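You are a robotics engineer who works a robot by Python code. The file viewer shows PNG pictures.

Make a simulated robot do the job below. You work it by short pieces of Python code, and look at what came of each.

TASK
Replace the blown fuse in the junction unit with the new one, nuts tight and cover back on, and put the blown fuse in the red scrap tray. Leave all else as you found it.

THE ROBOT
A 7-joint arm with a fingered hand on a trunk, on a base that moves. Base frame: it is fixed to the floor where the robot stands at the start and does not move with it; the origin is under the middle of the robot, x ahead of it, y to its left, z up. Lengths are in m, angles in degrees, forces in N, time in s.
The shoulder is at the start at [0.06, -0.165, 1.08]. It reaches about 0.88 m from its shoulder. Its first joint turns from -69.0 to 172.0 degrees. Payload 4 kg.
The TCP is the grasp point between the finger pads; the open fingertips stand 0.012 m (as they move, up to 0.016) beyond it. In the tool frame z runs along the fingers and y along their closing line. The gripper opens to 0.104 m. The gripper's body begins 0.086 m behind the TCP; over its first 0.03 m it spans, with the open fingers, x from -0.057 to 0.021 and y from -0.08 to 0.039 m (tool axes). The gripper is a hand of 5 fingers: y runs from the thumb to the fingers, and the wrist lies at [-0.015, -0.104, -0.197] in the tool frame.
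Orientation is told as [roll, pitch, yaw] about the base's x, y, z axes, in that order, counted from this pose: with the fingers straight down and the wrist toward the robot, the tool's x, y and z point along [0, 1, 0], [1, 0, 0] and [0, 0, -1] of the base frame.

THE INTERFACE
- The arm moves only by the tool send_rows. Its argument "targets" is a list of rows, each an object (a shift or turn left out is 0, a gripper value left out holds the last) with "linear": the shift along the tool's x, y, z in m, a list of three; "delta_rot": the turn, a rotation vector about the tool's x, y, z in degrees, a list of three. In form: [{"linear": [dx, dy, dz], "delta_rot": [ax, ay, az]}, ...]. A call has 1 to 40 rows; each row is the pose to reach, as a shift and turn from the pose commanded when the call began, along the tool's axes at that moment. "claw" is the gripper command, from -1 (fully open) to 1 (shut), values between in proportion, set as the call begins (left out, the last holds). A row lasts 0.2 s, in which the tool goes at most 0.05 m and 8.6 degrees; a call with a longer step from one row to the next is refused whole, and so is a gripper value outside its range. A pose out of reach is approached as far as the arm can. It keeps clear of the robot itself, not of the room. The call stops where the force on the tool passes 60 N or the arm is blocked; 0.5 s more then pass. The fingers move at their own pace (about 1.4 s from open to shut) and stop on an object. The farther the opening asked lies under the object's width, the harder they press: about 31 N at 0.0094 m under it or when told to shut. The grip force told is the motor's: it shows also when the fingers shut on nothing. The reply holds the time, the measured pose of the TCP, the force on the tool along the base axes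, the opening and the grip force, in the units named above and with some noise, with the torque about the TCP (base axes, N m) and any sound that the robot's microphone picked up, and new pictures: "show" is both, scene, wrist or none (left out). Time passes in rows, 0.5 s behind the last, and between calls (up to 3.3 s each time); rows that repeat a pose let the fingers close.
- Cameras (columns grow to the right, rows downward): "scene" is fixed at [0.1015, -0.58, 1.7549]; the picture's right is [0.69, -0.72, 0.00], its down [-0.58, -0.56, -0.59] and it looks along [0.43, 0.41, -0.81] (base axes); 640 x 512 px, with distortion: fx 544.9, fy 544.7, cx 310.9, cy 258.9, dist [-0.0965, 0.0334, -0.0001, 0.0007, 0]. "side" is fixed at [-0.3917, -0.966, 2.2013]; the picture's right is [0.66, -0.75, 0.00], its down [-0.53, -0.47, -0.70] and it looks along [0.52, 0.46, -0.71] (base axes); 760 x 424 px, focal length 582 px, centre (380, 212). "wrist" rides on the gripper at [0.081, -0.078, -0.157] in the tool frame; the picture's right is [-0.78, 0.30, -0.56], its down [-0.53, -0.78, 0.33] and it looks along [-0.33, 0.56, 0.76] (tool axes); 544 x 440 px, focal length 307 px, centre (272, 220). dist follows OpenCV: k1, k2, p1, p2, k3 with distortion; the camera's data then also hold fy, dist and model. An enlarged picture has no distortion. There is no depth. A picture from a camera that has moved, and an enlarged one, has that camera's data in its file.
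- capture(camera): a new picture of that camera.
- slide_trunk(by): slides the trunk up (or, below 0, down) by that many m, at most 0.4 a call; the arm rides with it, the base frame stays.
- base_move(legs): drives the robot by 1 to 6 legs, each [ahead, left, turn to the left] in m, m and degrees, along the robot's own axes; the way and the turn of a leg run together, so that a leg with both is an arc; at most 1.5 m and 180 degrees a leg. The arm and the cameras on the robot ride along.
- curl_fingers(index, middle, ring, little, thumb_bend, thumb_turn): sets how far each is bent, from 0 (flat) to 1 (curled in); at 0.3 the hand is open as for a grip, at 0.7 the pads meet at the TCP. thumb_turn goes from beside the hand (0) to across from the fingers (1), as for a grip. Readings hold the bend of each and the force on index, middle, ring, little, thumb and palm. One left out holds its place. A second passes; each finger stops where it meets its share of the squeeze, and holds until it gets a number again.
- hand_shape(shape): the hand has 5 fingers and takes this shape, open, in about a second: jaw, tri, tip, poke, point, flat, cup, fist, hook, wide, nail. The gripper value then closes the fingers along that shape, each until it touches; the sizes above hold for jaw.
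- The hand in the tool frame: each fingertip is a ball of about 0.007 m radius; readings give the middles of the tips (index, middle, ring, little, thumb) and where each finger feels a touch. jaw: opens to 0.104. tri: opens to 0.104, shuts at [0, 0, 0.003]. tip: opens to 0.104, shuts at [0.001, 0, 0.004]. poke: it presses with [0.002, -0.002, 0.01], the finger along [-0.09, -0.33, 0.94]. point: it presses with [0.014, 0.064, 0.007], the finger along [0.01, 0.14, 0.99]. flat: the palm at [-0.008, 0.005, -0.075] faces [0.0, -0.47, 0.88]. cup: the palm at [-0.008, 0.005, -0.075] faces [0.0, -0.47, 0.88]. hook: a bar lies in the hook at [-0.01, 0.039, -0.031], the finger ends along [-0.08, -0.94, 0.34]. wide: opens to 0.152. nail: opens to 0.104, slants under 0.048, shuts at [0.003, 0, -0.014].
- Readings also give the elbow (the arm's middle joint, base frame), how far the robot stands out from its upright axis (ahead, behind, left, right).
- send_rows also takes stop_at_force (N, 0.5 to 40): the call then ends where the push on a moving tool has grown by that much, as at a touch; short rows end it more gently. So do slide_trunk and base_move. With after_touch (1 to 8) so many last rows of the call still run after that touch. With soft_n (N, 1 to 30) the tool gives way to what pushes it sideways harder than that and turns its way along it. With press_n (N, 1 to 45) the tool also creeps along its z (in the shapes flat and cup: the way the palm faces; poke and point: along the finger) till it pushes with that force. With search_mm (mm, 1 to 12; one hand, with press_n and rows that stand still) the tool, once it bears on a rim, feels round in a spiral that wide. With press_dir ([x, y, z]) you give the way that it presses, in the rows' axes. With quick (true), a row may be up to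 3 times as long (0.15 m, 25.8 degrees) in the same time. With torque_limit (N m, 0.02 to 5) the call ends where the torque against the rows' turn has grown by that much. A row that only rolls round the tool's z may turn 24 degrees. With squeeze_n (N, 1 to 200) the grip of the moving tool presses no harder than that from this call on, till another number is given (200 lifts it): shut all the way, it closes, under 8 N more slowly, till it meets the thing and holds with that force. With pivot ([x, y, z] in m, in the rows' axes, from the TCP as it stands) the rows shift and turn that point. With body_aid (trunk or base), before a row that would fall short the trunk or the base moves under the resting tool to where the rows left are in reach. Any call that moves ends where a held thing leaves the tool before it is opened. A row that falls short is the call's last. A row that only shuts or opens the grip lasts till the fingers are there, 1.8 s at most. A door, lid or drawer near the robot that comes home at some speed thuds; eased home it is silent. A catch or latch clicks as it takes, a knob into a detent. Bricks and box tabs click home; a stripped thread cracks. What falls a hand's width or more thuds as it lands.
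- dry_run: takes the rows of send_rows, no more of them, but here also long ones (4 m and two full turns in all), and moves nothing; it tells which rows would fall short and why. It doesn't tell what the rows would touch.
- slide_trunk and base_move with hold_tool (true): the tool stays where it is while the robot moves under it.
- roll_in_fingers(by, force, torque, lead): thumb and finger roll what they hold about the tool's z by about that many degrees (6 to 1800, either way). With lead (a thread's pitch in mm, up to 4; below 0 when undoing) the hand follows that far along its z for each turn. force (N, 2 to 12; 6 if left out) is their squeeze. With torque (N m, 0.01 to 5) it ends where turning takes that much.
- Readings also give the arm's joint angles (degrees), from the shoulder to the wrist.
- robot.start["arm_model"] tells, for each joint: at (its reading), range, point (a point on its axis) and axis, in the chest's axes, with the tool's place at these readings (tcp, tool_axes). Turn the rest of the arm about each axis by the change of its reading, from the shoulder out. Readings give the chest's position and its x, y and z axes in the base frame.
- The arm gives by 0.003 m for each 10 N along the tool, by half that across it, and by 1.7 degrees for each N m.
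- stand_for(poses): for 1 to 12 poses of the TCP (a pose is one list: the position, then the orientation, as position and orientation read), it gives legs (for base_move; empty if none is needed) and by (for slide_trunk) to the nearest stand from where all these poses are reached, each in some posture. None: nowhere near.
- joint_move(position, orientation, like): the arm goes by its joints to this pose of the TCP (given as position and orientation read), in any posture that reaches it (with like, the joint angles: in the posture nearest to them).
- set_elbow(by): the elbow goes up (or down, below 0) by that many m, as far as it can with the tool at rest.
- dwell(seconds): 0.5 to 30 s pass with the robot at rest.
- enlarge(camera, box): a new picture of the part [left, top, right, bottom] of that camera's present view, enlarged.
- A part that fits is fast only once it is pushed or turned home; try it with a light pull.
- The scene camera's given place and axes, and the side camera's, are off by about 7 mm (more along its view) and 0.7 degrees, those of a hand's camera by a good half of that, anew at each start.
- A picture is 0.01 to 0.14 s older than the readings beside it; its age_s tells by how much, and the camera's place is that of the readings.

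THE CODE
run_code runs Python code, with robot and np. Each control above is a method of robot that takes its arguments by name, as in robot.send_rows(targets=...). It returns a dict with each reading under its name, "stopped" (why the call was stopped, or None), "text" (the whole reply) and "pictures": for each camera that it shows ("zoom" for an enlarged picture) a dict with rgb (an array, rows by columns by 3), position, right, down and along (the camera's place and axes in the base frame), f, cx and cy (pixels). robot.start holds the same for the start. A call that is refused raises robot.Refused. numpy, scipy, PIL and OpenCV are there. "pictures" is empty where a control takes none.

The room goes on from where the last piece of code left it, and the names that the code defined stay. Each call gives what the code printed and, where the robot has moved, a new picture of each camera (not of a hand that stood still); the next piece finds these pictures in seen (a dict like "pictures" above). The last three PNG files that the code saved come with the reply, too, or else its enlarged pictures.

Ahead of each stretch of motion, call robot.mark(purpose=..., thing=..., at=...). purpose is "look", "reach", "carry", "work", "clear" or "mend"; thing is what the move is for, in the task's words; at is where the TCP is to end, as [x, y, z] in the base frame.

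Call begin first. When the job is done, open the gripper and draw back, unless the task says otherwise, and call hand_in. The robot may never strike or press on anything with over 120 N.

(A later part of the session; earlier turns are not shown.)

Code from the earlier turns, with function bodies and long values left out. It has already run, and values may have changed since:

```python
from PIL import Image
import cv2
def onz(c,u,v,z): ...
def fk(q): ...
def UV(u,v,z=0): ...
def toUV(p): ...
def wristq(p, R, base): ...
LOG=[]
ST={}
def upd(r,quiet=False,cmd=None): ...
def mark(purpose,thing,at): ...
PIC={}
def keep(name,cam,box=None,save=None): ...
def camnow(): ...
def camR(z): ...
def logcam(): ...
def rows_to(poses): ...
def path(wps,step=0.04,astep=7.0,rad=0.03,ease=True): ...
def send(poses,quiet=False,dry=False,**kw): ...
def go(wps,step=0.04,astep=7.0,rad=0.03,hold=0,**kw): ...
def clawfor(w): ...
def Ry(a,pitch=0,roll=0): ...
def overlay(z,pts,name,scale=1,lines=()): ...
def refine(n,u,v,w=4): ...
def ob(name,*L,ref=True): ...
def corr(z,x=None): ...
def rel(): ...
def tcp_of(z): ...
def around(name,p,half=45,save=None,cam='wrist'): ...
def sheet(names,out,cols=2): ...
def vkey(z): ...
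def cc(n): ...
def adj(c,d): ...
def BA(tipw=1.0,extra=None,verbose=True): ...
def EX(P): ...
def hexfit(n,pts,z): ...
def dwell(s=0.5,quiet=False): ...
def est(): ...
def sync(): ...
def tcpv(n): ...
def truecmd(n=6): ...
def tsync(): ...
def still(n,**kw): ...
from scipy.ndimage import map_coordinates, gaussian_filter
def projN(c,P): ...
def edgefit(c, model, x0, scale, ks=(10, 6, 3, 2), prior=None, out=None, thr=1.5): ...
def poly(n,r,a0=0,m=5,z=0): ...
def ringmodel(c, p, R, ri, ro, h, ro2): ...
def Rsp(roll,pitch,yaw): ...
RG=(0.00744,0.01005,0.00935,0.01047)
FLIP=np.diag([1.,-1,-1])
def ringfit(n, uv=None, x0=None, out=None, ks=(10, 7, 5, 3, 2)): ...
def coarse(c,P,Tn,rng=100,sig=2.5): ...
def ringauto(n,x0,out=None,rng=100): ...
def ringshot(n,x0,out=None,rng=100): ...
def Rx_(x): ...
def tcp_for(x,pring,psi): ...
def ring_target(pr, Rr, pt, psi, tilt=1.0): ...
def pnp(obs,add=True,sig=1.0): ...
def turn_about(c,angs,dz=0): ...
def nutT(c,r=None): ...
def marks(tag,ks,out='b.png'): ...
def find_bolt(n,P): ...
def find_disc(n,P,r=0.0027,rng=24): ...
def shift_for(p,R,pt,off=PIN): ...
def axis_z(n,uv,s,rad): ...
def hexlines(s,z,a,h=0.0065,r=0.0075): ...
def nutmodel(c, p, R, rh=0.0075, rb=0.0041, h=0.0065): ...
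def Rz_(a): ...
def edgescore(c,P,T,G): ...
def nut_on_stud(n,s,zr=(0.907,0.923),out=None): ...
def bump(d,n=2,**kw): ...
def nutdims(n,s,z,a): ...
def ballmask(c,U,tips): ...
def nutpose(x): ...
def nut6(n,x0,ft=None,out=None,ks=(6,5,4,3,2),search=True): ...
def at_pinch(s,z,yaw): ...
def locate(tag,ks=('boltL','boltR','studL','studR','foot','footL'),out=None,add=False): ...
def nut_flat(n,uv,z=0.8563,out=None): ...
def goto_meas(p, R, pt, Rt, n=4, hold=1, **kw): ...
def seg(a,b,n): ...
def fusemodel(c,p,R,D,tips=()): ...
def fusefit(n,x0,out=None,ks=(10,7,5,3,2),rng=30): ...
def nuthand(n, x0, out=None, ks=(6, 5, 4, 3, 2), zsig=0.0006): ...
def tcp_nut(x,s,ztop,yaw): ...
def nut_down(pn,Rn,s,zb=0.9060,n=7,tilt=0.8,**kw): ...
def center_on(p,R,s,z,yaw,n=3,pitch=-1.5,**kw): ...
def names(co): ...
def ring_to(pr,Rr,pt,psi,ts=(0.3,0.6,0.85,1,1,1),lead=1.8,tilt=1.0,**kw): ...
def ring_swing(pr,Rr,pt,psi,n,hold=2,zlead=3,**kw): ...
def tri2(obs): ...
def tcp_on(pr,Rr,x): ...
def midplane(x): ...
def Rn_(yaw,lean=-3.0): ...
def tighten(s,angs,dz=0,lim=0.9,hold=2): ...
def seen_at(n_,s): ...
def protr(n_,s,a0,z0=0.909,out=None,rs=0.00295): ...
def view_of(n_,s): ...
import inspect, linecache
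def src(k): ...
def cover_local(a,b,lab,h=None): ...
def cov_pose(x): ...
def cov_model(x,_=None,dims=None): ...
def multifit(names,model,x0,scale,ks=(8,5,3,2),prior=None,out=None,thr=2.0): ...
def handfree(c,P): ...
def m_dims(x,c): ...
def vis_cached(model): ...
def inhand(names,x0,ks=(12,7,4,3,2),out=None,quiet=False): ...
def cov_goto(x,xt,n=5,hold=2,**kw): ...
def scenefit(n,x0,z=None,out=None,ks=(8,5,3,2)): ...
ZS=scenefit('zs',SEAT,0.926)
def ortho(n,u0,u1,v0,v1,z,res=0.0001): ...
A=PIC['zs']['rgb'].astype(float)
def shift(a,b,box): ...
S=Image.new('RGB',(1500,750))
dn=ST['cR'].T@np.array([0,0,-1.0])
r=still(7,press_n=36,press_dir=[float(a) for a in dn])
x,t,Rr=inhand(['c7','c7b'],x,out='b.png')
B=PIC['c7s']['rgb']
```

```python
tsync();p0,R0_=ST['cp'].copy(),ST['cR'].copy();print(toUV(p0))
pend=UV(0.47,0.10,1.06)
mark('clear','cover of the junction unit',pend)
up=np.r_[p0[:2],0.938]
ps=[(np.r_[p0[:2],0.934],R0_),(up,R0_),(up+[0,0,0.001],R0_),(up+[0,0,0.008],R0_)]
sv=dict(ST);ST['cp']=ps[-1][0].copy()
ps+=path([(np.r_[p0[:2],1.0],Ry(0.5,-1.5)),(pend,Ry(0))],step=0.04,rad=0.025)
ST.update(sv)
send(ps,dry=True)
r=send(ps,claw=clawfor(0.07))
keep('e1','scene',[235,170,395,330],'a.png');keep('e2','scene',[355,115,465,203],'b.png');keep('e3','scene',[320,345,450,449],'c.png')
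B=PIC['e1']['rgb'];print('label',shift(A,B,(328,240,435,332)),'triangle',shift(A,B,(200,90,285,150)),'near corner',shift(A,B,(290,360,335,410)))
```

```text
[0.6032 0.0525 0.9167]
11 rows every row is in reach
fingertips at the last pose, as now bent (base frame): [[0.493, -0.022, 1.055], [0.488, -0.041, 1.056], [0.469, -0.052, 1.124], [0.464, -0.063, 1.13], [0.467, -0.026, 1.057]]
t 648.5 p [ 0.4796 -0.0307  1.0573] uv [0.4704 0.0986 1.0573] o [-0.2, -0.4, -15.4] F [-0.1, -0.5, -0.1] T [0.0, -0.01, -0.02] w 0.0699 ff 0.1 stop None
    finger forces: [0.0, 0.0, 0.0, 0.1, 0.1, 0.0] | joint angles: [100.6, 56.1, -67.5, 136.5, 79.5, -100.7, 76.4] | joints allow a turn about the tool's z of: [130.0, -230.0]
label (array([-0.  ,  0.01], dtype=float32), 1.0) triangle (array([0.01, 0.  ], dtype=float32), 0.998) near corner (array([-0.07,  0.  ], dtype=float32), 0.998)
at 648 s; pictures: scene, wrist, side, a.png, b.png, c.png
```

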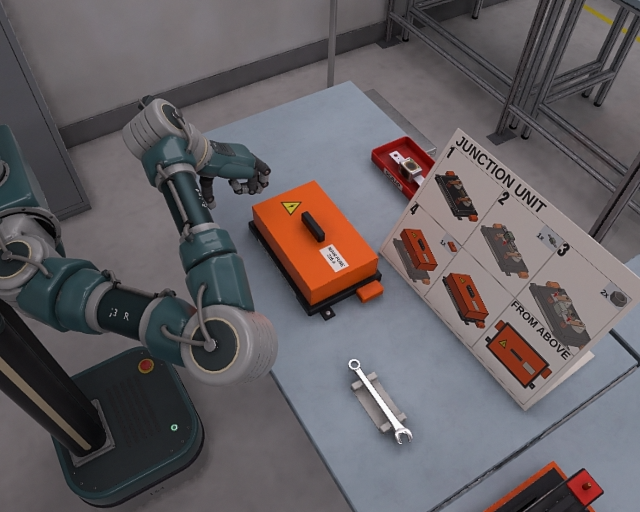

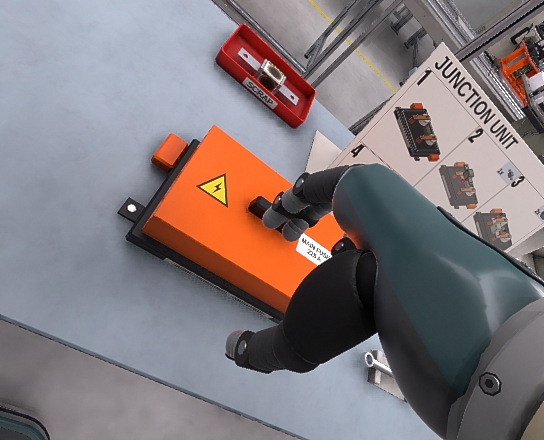

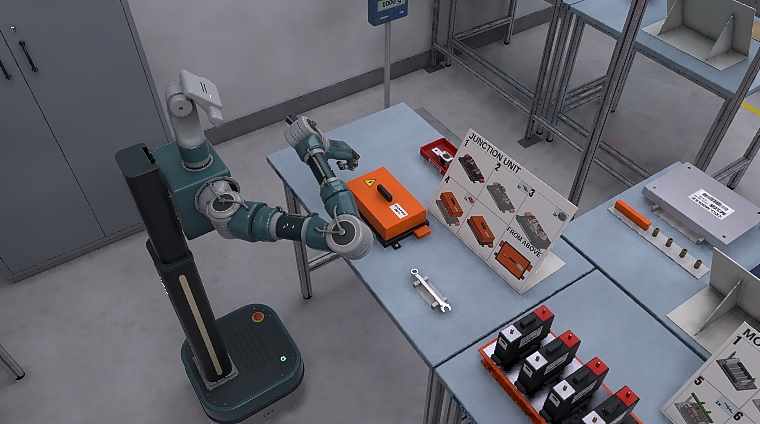

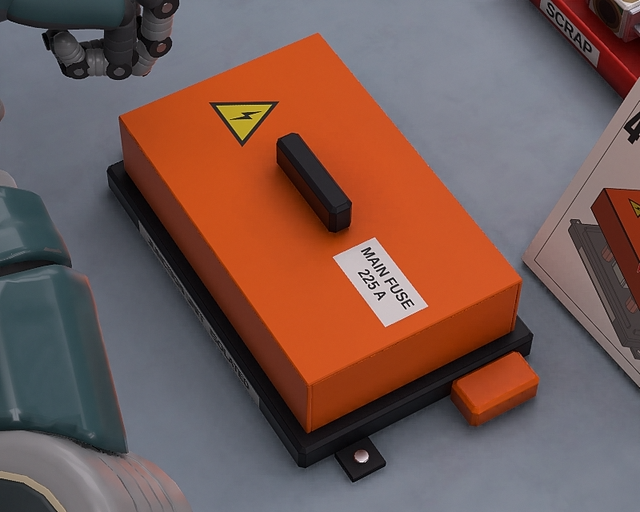

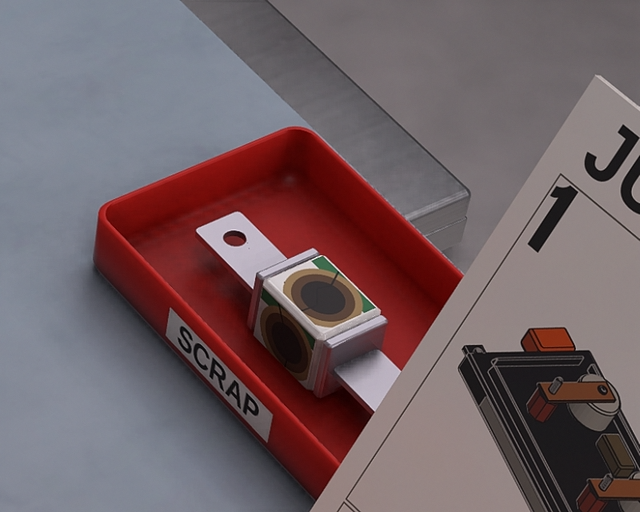

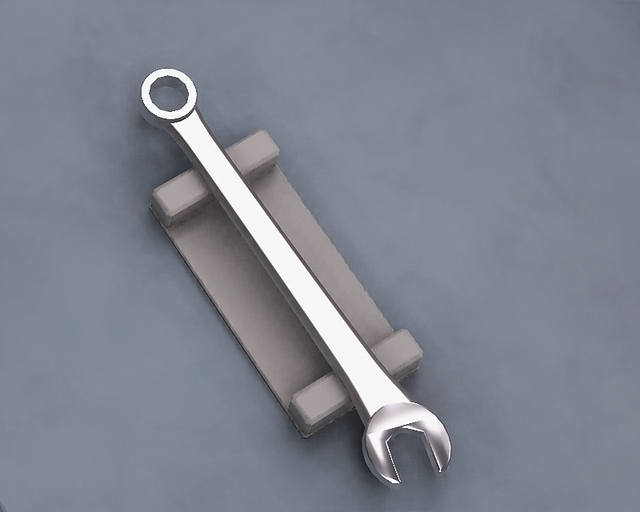

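```python
s0=PIC['s1']['rgb'];s1_=robot.capture(camera='scene')['pictures']['scene']['rgb']
S=Image.new('RGB',(1280,1024));S.paste(Image.fromarray(s0),(0,0));S.paste(Image.fromarray(s1_),(640,0));S.paste(Image.fromarray(PIC['s_span']['rgb']),(0,512));S.paste(Image.fromarray(PIC['e3']['rgb']),(640,512));S.save('a.png')
a=corr(PIC['s_span']);b=corr(PIC['e3'])
print('then',[toUV(onz(a,*p,0.872)) for p in [(190,71),(447,438)]],'now',[toUV(onz(b,*p,0.872)) for p in [(169,94),(412,445)]])
print([(l['clock'],[x for x in l['text'].split('\n') if x.startswith('heard')]) for l in LOG if 'heard' in l['text']])
print('max force',max(np.linalg.norm(l['wrist_force']) for l in LOG))
```

```text
then [array([ 0.5347, -0.2115,  0.872 ]), array([ 0.5355, -0.3631,  0.872 ])] now [array([ 0.5339, -0.2118,  0.872 ]), array([ 0.534 , -0.3624,  0.872 ])]
[(13.6, ['heard: pop']), (645.2, ['heard: snap'])]
max force 32.4803017227365
at 648 s; pictures: a.png
```

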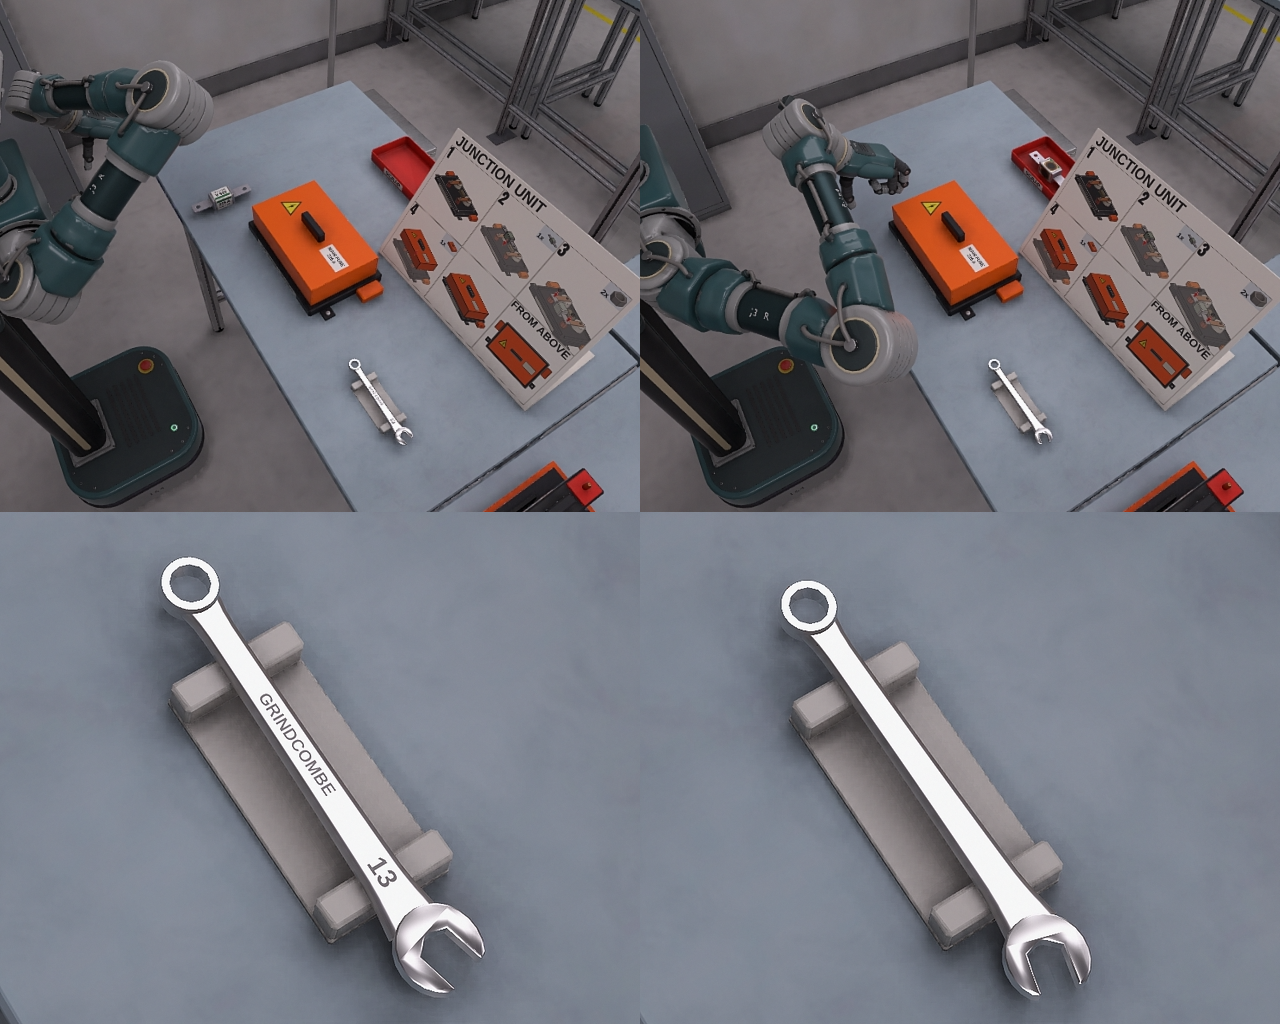

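```python
ks=sorted([k for k in linecache.cache if str(k).startswith('code')],key=lambda s:int(s[4:]) if s[4:].isdigit() else 0)
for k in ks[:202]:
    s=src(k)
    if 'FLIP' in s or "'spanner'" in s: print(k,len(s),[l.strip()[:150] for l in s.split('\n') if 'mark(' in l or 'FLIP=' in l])
print(FLIP,RG)
print(list(PIC.keys())[50:140])
```

```text
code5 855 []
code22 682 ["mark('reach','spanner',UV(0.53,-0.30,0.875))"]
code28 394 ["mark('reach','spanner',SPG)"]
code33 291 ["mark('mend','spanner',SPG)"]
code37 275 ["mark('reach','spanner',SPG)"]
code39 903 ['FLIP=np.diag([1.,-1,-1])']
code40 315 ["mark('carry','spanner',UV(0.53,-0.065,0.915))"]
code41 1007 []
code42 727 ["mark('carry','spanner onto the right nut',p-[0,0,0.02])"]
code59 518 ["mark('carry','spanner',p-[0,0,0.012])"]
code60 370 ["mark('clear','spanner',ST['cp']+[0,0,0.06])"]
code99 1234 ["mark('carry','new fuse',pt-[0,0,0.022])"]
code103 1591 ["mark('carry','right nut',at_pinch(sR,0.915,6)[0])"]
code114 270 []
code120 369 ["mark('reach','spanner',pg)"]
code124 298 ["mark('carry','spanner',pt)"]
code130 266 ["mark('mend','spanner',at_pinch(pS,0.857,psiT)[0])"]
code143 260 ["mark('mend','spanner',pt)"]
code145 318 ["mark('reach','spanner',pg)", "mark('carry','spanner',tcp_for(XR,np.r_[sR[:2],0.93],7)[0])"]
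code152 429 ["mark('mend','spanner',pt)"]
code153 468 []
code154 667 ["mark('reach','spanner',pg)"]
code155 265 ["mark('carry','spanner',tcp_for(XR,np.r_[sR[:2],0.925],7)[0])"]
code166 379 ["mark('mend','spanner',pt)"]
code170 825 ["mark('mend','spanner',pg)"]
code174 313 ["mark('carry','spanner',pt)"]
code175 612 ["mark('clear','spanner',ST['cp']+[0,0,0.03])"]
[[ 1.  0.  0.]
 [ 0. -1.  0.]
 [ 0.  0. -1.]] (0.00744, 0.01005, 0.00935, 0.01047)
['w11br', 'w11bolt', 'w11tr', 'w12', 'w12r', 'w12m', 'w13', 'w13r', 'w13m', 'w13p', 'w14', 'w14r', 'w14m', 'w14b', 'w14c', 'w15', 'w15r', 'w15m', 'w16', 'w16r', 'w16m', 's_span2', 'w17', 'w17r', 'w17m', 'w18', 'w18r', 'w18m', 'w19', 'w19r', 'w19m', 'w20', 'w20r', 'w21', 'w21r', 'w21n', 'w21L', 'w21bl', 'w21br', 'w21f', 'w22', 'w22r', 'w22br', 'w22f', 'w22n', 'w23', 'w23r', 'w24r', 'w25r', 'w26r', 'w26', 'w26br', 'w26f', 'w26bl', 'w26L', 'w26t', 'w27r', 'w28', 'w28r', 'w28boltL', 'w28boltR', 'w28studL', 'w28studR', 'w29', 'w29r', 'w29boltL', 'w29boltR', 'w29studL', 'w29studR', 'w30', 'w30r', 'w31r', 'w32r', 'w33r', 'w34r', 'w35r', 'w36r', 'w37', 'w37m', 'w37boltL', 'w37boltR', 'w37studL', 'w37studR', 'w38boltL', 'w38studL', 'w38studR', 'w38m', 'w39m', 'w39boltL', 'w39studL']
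at 648 s; pictures: none, as the robot has not moved
```

```python
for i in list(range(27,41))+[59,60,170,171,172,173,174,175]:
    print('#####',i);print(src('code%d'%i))
S=Image.new('RGB',(1632,1320))
for i,n in enumerate(('w13m','w14m','w15m','w16m','w17m','w18m','w19m','w16r','w17r')):
    S.paste(Image.fromarray(PIC[n]['rgb']),(544*(i%3),440*(i//3)))
S.save('a.png');Image.fromarray(PIC['s_span2']['rgb']).save('b.png')
```

```text
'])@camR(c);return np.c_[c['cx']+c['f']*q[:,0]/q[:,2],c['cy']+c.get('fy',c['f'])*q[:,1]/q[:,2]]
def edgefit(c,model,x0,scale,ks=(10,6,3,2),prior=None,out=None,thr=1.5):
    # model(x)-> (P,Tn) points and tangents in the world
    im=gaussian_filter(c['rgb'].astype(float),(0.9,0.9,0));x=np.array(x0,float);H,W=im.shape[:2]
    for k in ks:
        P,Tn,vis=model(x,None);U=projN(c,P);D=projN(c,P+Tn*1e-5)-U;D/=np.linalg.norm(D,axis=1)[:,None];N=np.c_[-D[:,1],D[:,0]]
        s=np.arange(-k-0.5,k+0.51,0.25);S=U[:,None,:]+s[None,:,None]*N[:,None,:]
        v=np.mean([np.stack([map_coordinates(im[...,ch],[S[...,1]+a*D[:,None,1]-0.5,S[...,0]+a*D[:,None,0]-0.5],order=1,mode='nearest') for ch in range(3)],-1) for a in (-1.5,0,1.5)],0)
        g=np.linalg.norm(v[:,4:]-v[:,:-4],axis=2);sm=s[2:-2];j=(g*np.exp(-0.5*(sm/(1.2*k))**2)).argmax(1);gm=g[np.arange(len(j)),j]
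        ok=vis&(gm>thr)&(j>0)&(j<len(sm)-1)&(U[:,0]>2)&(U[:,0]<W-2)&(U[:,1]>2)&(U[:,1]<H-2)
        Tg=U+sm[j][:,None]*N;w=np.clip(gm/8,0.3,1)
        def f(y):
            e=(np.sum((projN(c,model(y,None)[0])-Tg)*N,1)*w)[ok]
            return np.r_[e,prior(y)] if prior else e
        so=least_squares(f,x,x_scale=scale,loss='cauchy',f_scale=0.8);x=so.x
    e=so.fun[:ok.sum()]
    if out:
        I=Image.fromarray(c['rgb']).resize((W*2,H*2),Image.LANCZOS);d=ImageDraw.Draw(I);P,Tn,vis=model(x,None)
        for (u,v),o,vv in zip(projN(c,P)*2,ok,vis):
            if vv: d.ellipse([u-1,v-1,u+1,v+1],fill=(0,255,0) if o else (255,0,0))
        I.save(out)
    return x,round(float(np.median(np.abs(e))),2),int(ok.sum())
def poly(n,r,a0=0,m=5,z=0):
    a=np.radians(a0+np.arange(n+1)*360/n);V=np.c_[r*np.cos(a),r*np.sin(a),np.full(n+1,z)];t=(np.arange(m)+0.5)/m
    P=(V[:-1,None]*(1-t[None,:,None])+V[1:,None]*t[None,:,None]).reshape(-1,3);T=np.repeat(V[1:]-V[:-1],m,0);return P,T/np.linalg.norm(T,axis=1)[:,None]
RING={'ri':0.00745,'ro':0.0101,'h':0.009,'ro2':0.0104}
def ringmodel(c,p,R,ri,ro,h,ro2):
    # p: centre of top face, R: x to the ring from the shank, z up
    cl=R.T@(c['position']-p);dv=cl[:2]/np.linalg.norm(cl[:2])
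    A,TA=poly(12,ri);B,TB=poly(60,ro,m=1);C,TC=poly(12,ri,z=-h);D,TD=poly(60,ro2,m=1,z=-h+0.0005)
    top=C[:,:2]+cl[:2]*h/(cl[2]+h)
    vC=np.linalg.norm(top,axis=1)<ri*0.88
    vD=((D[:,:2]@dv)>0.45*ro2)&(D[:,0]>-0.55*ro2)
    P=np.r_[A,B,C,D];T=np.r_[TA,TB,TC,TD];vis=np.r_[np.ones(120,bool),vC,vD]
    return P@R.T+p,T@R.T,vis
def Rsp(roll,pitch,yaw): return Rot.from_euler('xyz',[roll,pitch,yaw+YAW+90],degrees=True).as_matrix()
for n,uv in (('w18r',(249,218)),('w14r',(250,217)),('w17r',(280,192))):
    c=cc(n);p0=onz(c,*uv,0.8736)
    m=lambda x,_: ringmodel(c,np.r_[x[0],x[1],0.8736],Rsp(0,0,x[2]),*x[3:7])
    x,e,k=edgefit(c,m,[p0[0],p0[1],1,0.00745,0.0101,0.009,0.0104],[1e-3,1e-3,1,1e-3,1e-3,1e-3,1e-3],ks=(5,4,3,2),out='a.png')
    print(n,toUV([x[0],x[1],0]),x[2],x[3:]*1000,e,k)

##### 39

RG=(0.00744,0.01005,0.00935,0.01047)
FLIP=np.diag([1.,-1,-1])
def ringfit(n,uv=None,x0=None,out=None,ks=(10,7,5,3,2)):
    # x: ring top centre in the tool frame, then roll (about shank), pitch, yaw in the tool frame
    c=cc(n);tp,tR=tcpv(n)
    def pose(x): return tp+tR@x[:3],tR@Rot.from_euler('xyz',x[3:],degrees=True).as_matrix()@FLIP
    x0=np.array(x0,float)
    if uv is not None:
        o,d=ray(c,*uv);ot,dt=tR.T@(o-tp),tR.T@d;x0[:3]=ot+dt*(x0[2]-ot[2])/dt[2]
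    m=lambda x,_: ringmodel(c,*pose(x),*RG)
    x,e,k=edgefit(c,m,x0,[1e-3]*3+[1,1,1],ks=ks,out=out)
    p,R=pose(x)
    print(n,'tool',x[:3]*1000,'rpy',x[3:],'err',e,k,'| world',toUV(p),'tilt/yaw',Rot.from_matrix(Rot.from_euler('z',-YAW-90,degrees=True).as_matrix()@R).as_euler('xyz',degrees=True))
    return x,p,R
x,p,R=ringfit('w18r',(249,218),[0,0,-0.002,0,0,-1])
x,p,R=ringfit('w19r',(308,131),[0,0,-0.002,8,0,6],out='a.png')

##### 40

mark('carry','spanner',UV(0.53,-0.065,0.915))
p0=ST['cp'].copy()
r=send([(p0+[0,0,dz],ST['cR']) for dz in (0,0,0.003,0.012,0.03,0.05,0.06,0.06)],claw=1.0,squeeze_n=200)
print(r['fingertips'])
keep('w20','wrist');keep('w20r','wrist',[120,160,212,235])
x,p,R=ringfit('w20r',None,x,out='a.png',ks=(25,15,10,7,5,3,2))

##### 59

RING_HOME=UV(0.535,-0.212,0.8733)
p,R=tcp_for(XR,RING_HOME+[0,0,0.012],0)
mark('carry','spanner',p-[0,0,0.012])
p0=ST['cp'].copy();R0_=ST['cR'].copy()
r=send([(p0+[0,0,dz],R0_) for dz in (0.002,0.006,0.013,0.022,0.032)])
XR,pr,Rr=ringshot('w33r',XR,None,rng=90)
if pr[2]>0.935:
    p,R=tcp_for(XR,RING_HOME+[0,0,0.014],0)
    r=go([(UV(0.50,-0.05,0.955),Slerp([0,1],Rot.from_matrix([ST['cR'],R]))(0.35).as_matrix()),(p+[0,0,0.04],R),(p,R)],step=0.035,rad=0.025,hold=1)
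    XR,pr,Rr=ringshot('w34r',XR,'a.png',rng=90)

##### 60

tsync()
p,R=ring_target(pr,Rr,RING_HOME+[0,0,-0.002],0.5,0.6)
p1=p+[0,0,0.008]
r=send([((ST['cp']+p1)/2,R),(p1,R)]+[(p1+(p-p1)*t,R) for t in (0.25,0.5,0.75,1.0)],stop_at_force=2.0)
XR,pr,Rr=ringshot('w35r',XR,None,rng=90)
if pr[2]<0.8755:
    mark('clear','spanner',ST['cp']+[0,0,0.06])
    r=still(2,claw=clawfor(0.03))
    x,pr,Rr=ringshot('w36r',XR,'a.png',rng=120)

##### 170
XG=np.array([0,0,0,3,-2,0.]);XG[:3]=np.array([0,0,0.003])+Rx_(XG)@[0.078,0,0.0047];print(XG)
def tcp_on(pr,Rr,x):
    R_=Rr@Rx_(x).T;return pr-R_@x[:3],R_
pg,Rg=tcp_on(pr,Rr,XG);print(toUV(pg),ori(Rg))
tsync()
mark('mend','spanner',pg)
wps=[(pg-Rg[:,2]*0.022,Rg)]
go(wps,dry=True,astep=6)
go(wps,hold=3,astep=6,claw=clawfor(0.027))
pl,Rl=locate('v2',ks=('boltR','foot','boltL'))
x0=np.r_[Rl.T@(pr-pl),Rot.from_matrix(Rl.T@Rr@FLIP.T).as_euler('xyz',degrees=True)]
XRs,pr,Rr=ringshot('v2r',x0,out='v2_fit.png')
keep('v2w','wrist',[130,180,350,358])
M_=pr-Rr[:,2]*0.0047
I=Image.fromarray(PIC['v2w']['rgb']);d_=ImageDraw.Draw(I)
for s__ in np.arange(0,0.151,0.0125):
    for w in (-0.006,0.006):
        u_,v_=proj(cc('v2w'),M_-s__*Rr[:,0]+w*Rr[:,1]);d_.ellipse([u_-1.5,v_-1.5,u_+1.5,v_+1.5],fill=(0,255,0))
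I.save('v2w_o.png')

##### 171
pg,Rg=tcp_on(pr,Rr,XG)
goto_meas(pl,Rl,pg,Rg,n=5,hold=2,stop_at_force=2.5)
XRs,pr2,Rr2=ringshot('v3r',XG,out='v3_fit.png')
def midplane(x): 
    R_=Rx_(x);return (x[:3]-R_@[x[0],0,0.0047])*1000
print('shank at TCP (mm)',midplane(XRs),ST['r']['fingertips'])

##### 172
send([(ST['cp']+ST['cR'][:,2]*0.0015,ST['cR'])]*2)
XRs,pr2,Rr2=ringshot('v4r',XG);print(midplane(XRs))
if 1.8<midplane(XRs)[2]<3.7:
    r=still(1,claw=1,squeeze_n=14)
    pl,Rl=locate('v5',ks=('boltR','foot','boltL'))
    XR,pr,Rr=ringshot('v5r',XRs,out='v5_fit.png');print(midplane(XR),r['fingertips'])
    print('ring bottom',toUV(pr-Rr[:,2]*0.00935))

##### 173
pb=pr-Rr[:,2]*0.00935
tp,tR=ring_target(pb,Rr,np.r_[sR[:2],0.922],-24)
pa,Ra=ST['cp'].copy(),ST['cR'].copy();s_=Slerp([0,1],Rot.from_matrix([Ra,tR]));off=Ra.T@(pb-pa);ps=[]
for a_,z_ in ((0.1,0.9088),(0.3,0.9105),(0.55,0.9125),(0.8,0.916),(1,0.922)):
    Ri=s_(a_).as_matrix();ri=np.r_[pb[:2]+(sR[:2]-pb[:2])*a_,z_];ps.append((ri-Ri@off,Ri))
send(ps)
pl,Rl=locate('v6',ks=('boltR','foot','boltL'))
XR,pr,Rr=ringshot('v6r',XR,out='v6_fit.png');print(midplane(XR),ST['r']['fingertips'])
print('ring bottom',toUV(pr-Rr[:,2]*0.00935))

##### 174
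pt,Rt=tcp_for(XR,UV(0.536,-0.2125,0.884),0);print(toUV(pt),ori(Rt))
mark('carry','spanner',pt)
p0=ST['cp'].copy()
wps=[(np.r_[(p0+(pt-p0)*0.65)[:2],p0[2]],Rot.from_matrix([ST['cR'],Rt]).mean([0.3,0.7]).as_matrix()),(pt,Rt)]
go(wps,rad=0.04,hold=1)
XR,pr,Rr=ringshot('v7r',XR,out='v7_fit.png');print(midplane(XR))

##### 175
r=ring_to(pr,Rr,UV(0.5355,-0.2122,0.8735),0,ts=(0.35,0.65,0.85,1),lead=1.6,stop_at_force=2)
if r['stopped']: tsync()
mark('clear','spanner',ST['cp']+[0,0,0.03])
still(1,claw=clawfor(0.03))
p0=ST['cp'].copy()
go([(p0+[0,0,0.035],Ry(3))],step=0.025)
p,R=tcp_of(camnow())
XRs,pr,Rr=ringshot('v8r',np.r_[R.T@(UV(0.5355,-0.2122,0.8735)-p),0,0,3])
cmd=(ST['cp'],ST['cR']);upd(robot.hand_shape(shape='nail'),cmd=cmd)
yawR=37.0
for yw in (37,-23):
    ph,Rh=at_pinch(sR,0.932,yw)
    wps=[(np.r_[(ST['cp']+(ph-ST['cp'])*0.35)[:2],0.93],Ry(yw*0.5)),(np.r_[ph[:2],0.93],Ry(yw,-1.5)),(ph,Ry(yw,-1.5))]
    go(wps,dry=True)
at 648 s; pictures: a.png, b.png
```

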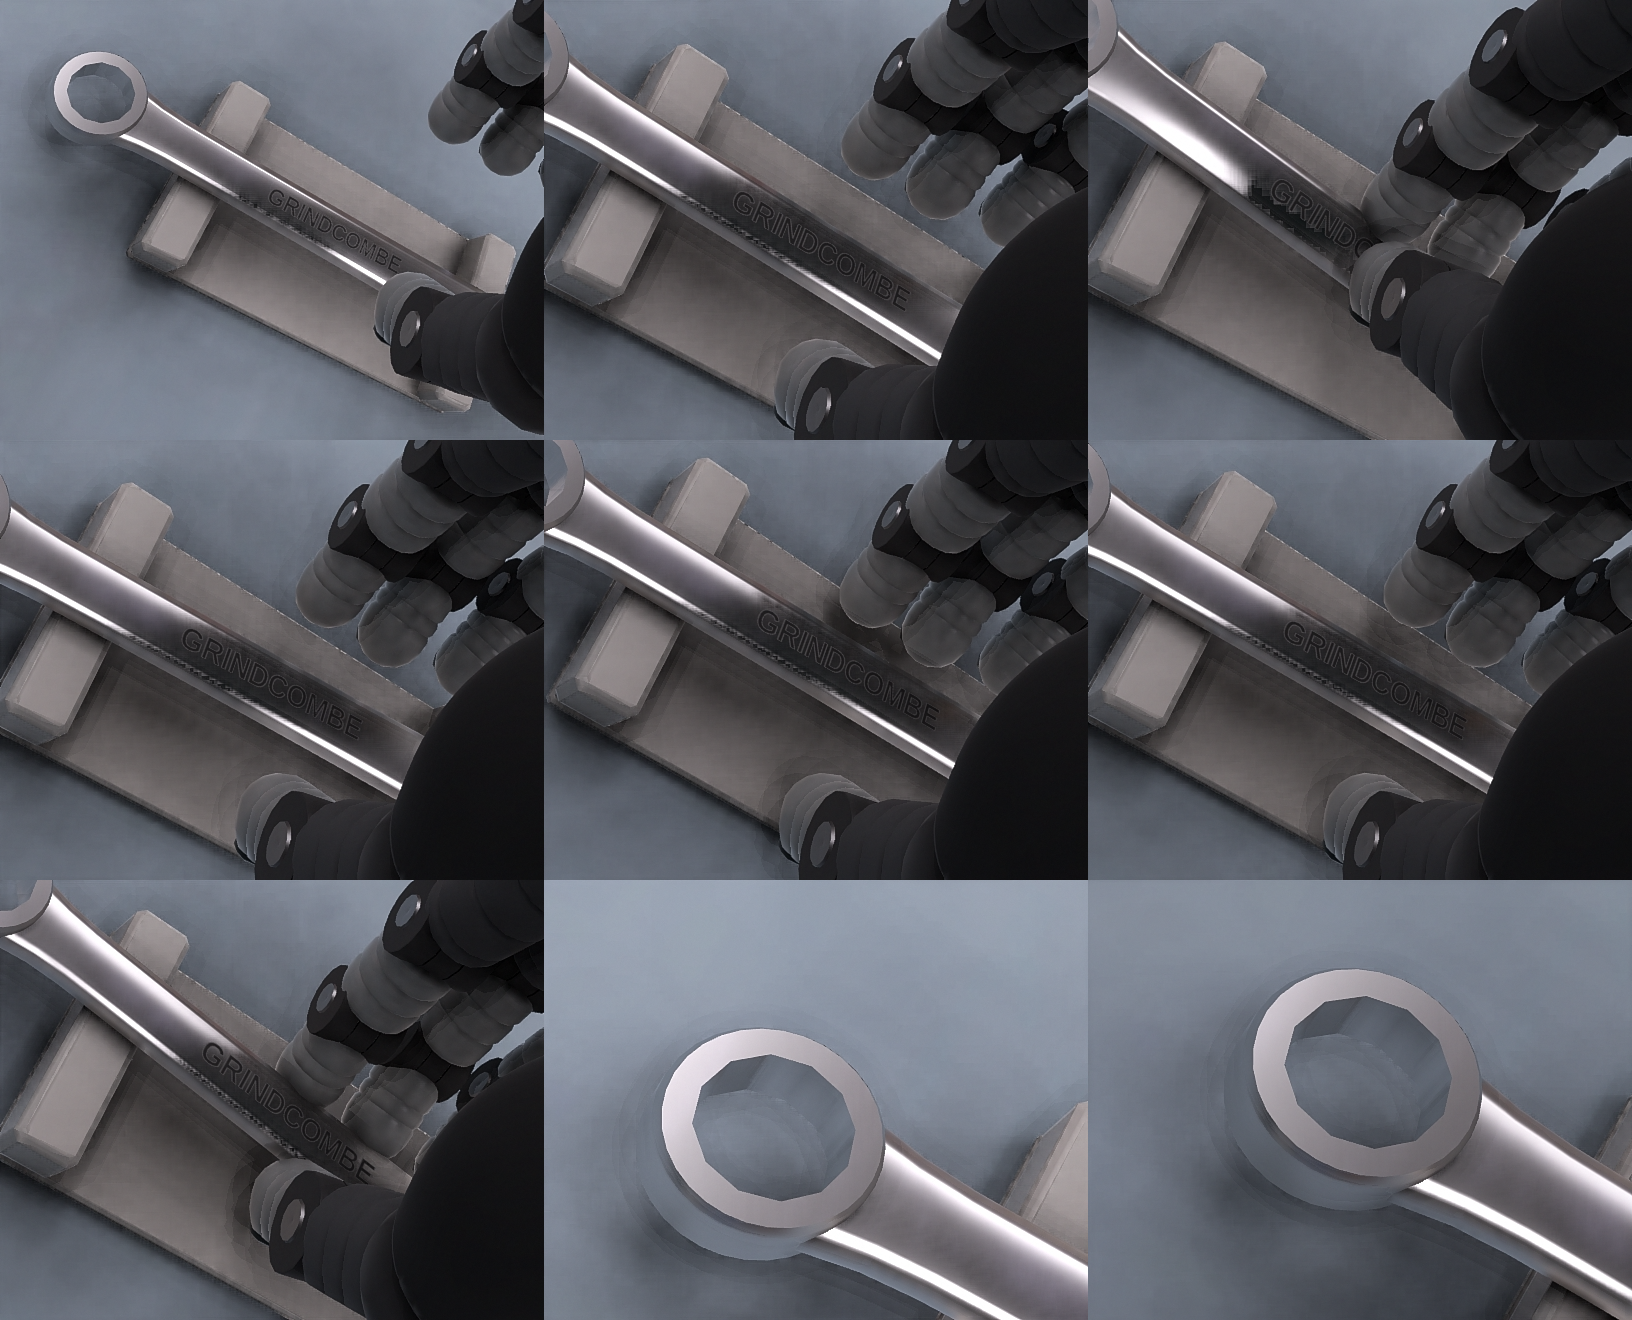

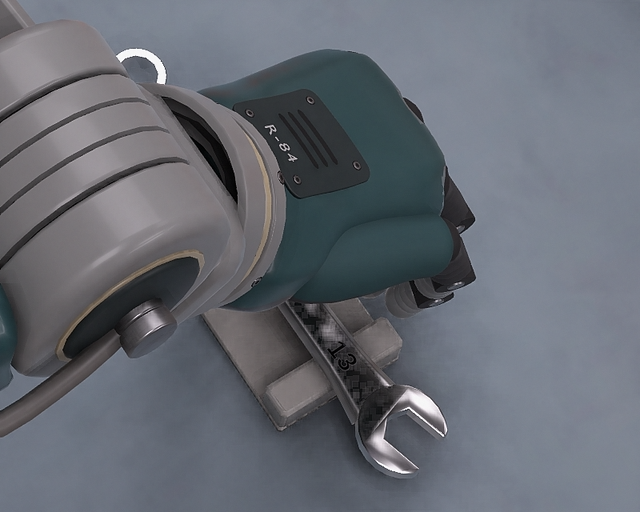

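```python
import time
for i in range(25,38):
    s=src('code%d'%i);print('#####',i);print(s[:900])
Image.fromarray(PIC['w13m']['rgb']).resize((1088,880),Image.LANCZOS).save('a.png')
Image.fromarray(PIC['w17m']['rgb']).resize((1088,880),Image.LANCZOS).save('b.png')
keep('sp_now','scene',[335,355,435,450],'c.png')
```

```text
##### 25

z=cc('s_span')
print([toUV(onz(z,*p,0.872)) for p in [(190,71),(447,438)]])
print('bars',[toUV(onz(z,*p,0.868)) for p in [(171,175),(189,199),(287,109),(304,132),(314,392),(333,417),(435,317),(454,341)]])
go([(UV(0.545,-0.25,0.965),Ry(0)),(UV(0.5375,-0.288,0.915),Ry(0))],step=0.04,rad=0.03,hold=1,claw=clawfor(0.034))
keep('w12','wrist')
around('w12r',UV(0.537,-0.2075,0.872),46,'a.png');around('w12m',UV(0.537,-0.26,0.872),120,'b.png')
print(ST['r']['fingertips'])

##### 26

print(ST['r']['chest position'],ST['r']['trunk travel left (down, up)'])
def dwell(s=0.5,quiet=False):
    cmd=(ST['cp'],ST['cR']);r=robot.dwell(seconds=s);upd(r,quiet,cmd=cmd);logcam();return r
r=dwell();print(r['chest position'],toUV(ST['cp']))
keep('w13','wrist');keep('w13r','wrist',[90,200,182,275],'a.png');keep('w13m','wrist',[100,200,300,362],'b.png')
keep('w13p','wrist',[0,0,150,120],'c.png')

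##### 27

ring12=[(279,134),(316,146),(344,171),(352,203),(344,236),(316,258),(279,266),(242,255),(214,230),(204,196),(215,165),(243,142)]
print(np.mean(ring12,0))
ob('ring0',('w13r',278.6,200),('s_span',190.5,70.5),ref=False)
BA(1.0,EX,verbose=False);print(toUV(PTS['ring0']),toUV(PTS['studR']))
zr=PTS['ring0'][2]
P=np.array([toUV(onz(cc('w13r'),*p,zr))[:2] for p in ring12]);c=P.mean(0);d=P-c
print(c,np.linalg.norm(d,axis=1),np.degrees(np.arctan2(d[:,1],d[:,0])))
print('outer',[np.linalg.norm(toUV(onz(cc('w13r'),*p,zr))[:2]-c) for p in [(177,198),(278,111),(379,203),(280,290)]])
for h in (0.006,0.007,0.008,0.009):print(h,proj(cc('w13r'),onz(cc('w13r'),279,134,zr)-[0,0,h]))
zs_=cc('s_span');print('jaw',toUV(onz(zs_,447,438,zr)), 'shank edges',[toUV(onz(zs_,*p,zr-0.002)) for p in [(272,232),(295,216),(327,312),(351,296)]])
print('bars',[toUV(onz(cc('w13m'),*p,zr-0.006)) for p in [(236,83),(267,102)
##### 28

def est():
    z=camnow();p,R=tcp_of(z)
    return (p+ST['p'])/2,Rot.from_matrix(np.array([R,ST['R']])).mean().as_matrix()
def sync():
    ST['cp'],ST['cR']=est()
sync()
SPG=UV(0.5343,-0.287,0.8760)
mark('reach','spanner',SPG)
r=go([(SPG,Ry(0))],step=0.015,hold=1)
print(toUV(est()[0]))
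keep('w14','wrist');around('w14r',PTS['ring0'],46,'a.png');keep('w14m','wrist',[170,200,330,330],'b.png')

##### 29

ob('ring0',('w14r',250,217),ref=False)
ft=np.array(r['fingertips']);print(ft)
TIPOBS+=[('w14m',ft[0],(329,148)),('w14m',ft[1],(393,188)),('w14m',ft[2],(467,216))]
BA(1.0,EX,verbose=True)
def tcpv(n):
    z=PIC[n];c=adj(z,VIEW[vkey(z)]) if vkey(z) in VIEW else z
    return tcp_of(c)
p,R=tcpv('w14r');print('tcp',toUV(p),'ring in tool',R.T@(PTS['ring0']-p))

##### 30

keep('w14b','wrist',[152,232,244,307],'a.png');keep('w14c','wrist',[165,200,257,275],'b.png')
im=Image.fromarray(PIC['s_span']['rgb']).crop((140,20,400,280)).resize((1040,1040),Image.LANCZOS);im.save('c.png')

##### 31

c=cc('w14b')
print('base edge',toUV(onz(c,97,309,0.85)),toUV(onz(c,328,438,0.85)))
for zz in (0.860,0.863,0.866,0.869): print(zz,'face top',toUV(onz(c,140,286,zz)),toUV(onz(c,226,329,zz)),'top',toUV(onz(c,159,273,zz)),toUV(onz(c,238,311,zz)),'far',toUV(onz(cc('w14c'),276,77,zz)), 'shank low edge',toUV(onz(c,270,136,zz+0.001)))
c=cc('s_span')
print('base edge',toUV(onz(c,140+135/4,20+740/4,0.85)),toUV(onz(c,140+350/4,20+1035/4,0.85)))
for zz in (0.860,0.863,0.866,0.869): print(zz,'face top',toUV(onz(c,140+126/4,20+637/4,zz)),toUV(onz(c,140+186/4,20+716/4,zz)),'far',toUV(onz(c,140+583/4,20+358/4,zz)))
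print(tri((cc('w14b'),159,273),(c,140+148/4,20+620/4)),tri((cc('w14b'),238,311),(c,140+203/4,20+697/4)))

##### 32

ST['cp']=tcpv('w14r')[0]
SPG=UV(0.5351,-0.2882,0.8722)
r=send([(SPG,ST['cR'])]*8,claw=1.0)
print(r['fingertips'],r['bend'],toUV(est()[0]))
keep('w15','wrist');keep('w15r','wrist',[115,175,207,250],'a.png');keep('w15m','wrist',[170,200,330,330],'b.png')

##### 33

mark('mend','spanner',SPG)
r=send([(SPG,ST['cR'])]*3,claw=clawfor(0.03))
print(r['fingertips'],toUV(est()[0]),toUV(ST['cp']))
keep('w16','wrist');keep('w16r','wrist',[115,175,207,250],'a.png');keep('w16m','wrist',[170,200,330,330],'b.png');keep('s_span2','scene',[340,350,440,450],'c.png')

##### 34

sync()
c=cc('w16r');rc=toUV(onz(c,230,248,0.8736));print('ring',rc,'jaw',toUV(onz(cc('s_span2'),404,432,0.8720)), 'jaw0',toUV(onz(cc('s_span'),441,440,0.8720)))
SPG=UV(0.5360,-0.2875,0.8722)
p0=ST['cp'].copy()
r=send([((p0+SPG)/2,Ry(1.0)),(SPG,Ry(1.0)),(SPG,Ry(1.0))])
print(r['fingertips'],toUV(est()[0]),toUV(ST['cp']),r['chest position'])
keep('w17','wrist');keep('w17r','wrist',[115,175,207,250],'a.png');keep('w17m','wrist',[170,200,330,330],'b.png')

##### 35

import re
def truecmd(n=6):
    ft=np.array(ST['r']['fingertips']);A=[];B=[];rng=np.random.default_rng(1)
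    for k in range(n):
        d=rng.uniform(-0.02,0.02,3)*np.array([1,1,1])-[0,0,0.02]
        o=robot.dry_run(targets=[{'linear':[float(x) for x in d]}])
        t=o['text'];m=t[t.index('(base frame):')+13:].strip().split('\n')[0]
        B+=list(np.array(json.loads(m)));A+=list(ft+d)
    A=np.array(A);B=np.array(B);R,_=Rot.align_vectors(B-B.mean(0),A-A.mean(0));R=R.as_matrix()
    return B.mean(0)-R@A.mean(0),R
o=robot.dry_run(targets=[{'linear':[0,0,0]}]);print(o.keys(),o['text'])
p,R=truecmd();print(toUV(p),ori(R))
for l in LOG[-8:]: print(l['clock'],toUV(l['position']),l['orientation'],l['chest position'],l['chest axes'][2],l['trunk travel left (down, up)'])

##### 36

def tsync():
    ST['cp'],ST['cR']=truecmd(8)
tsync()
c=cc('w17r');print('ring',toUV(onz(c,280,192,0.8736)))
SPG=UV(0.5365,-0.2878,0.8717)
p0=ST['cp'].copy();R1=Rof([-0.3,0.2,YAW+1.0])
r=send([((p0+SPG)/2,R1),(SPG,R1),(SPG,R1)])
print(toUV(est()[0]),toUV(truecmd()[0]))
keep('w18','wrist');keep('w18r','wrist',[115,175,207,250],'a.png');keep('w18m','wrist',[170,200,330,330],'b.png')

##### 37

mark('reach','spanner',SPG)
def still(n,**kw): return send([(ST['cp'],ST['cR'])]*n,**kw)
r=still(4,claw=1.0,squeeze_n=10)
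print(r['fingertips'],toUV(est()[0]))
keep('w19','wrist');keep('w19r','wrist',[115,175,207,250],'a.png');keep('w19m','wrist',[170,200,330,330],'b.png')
at 648 s; pictures: a.png, b.png, c.png
```

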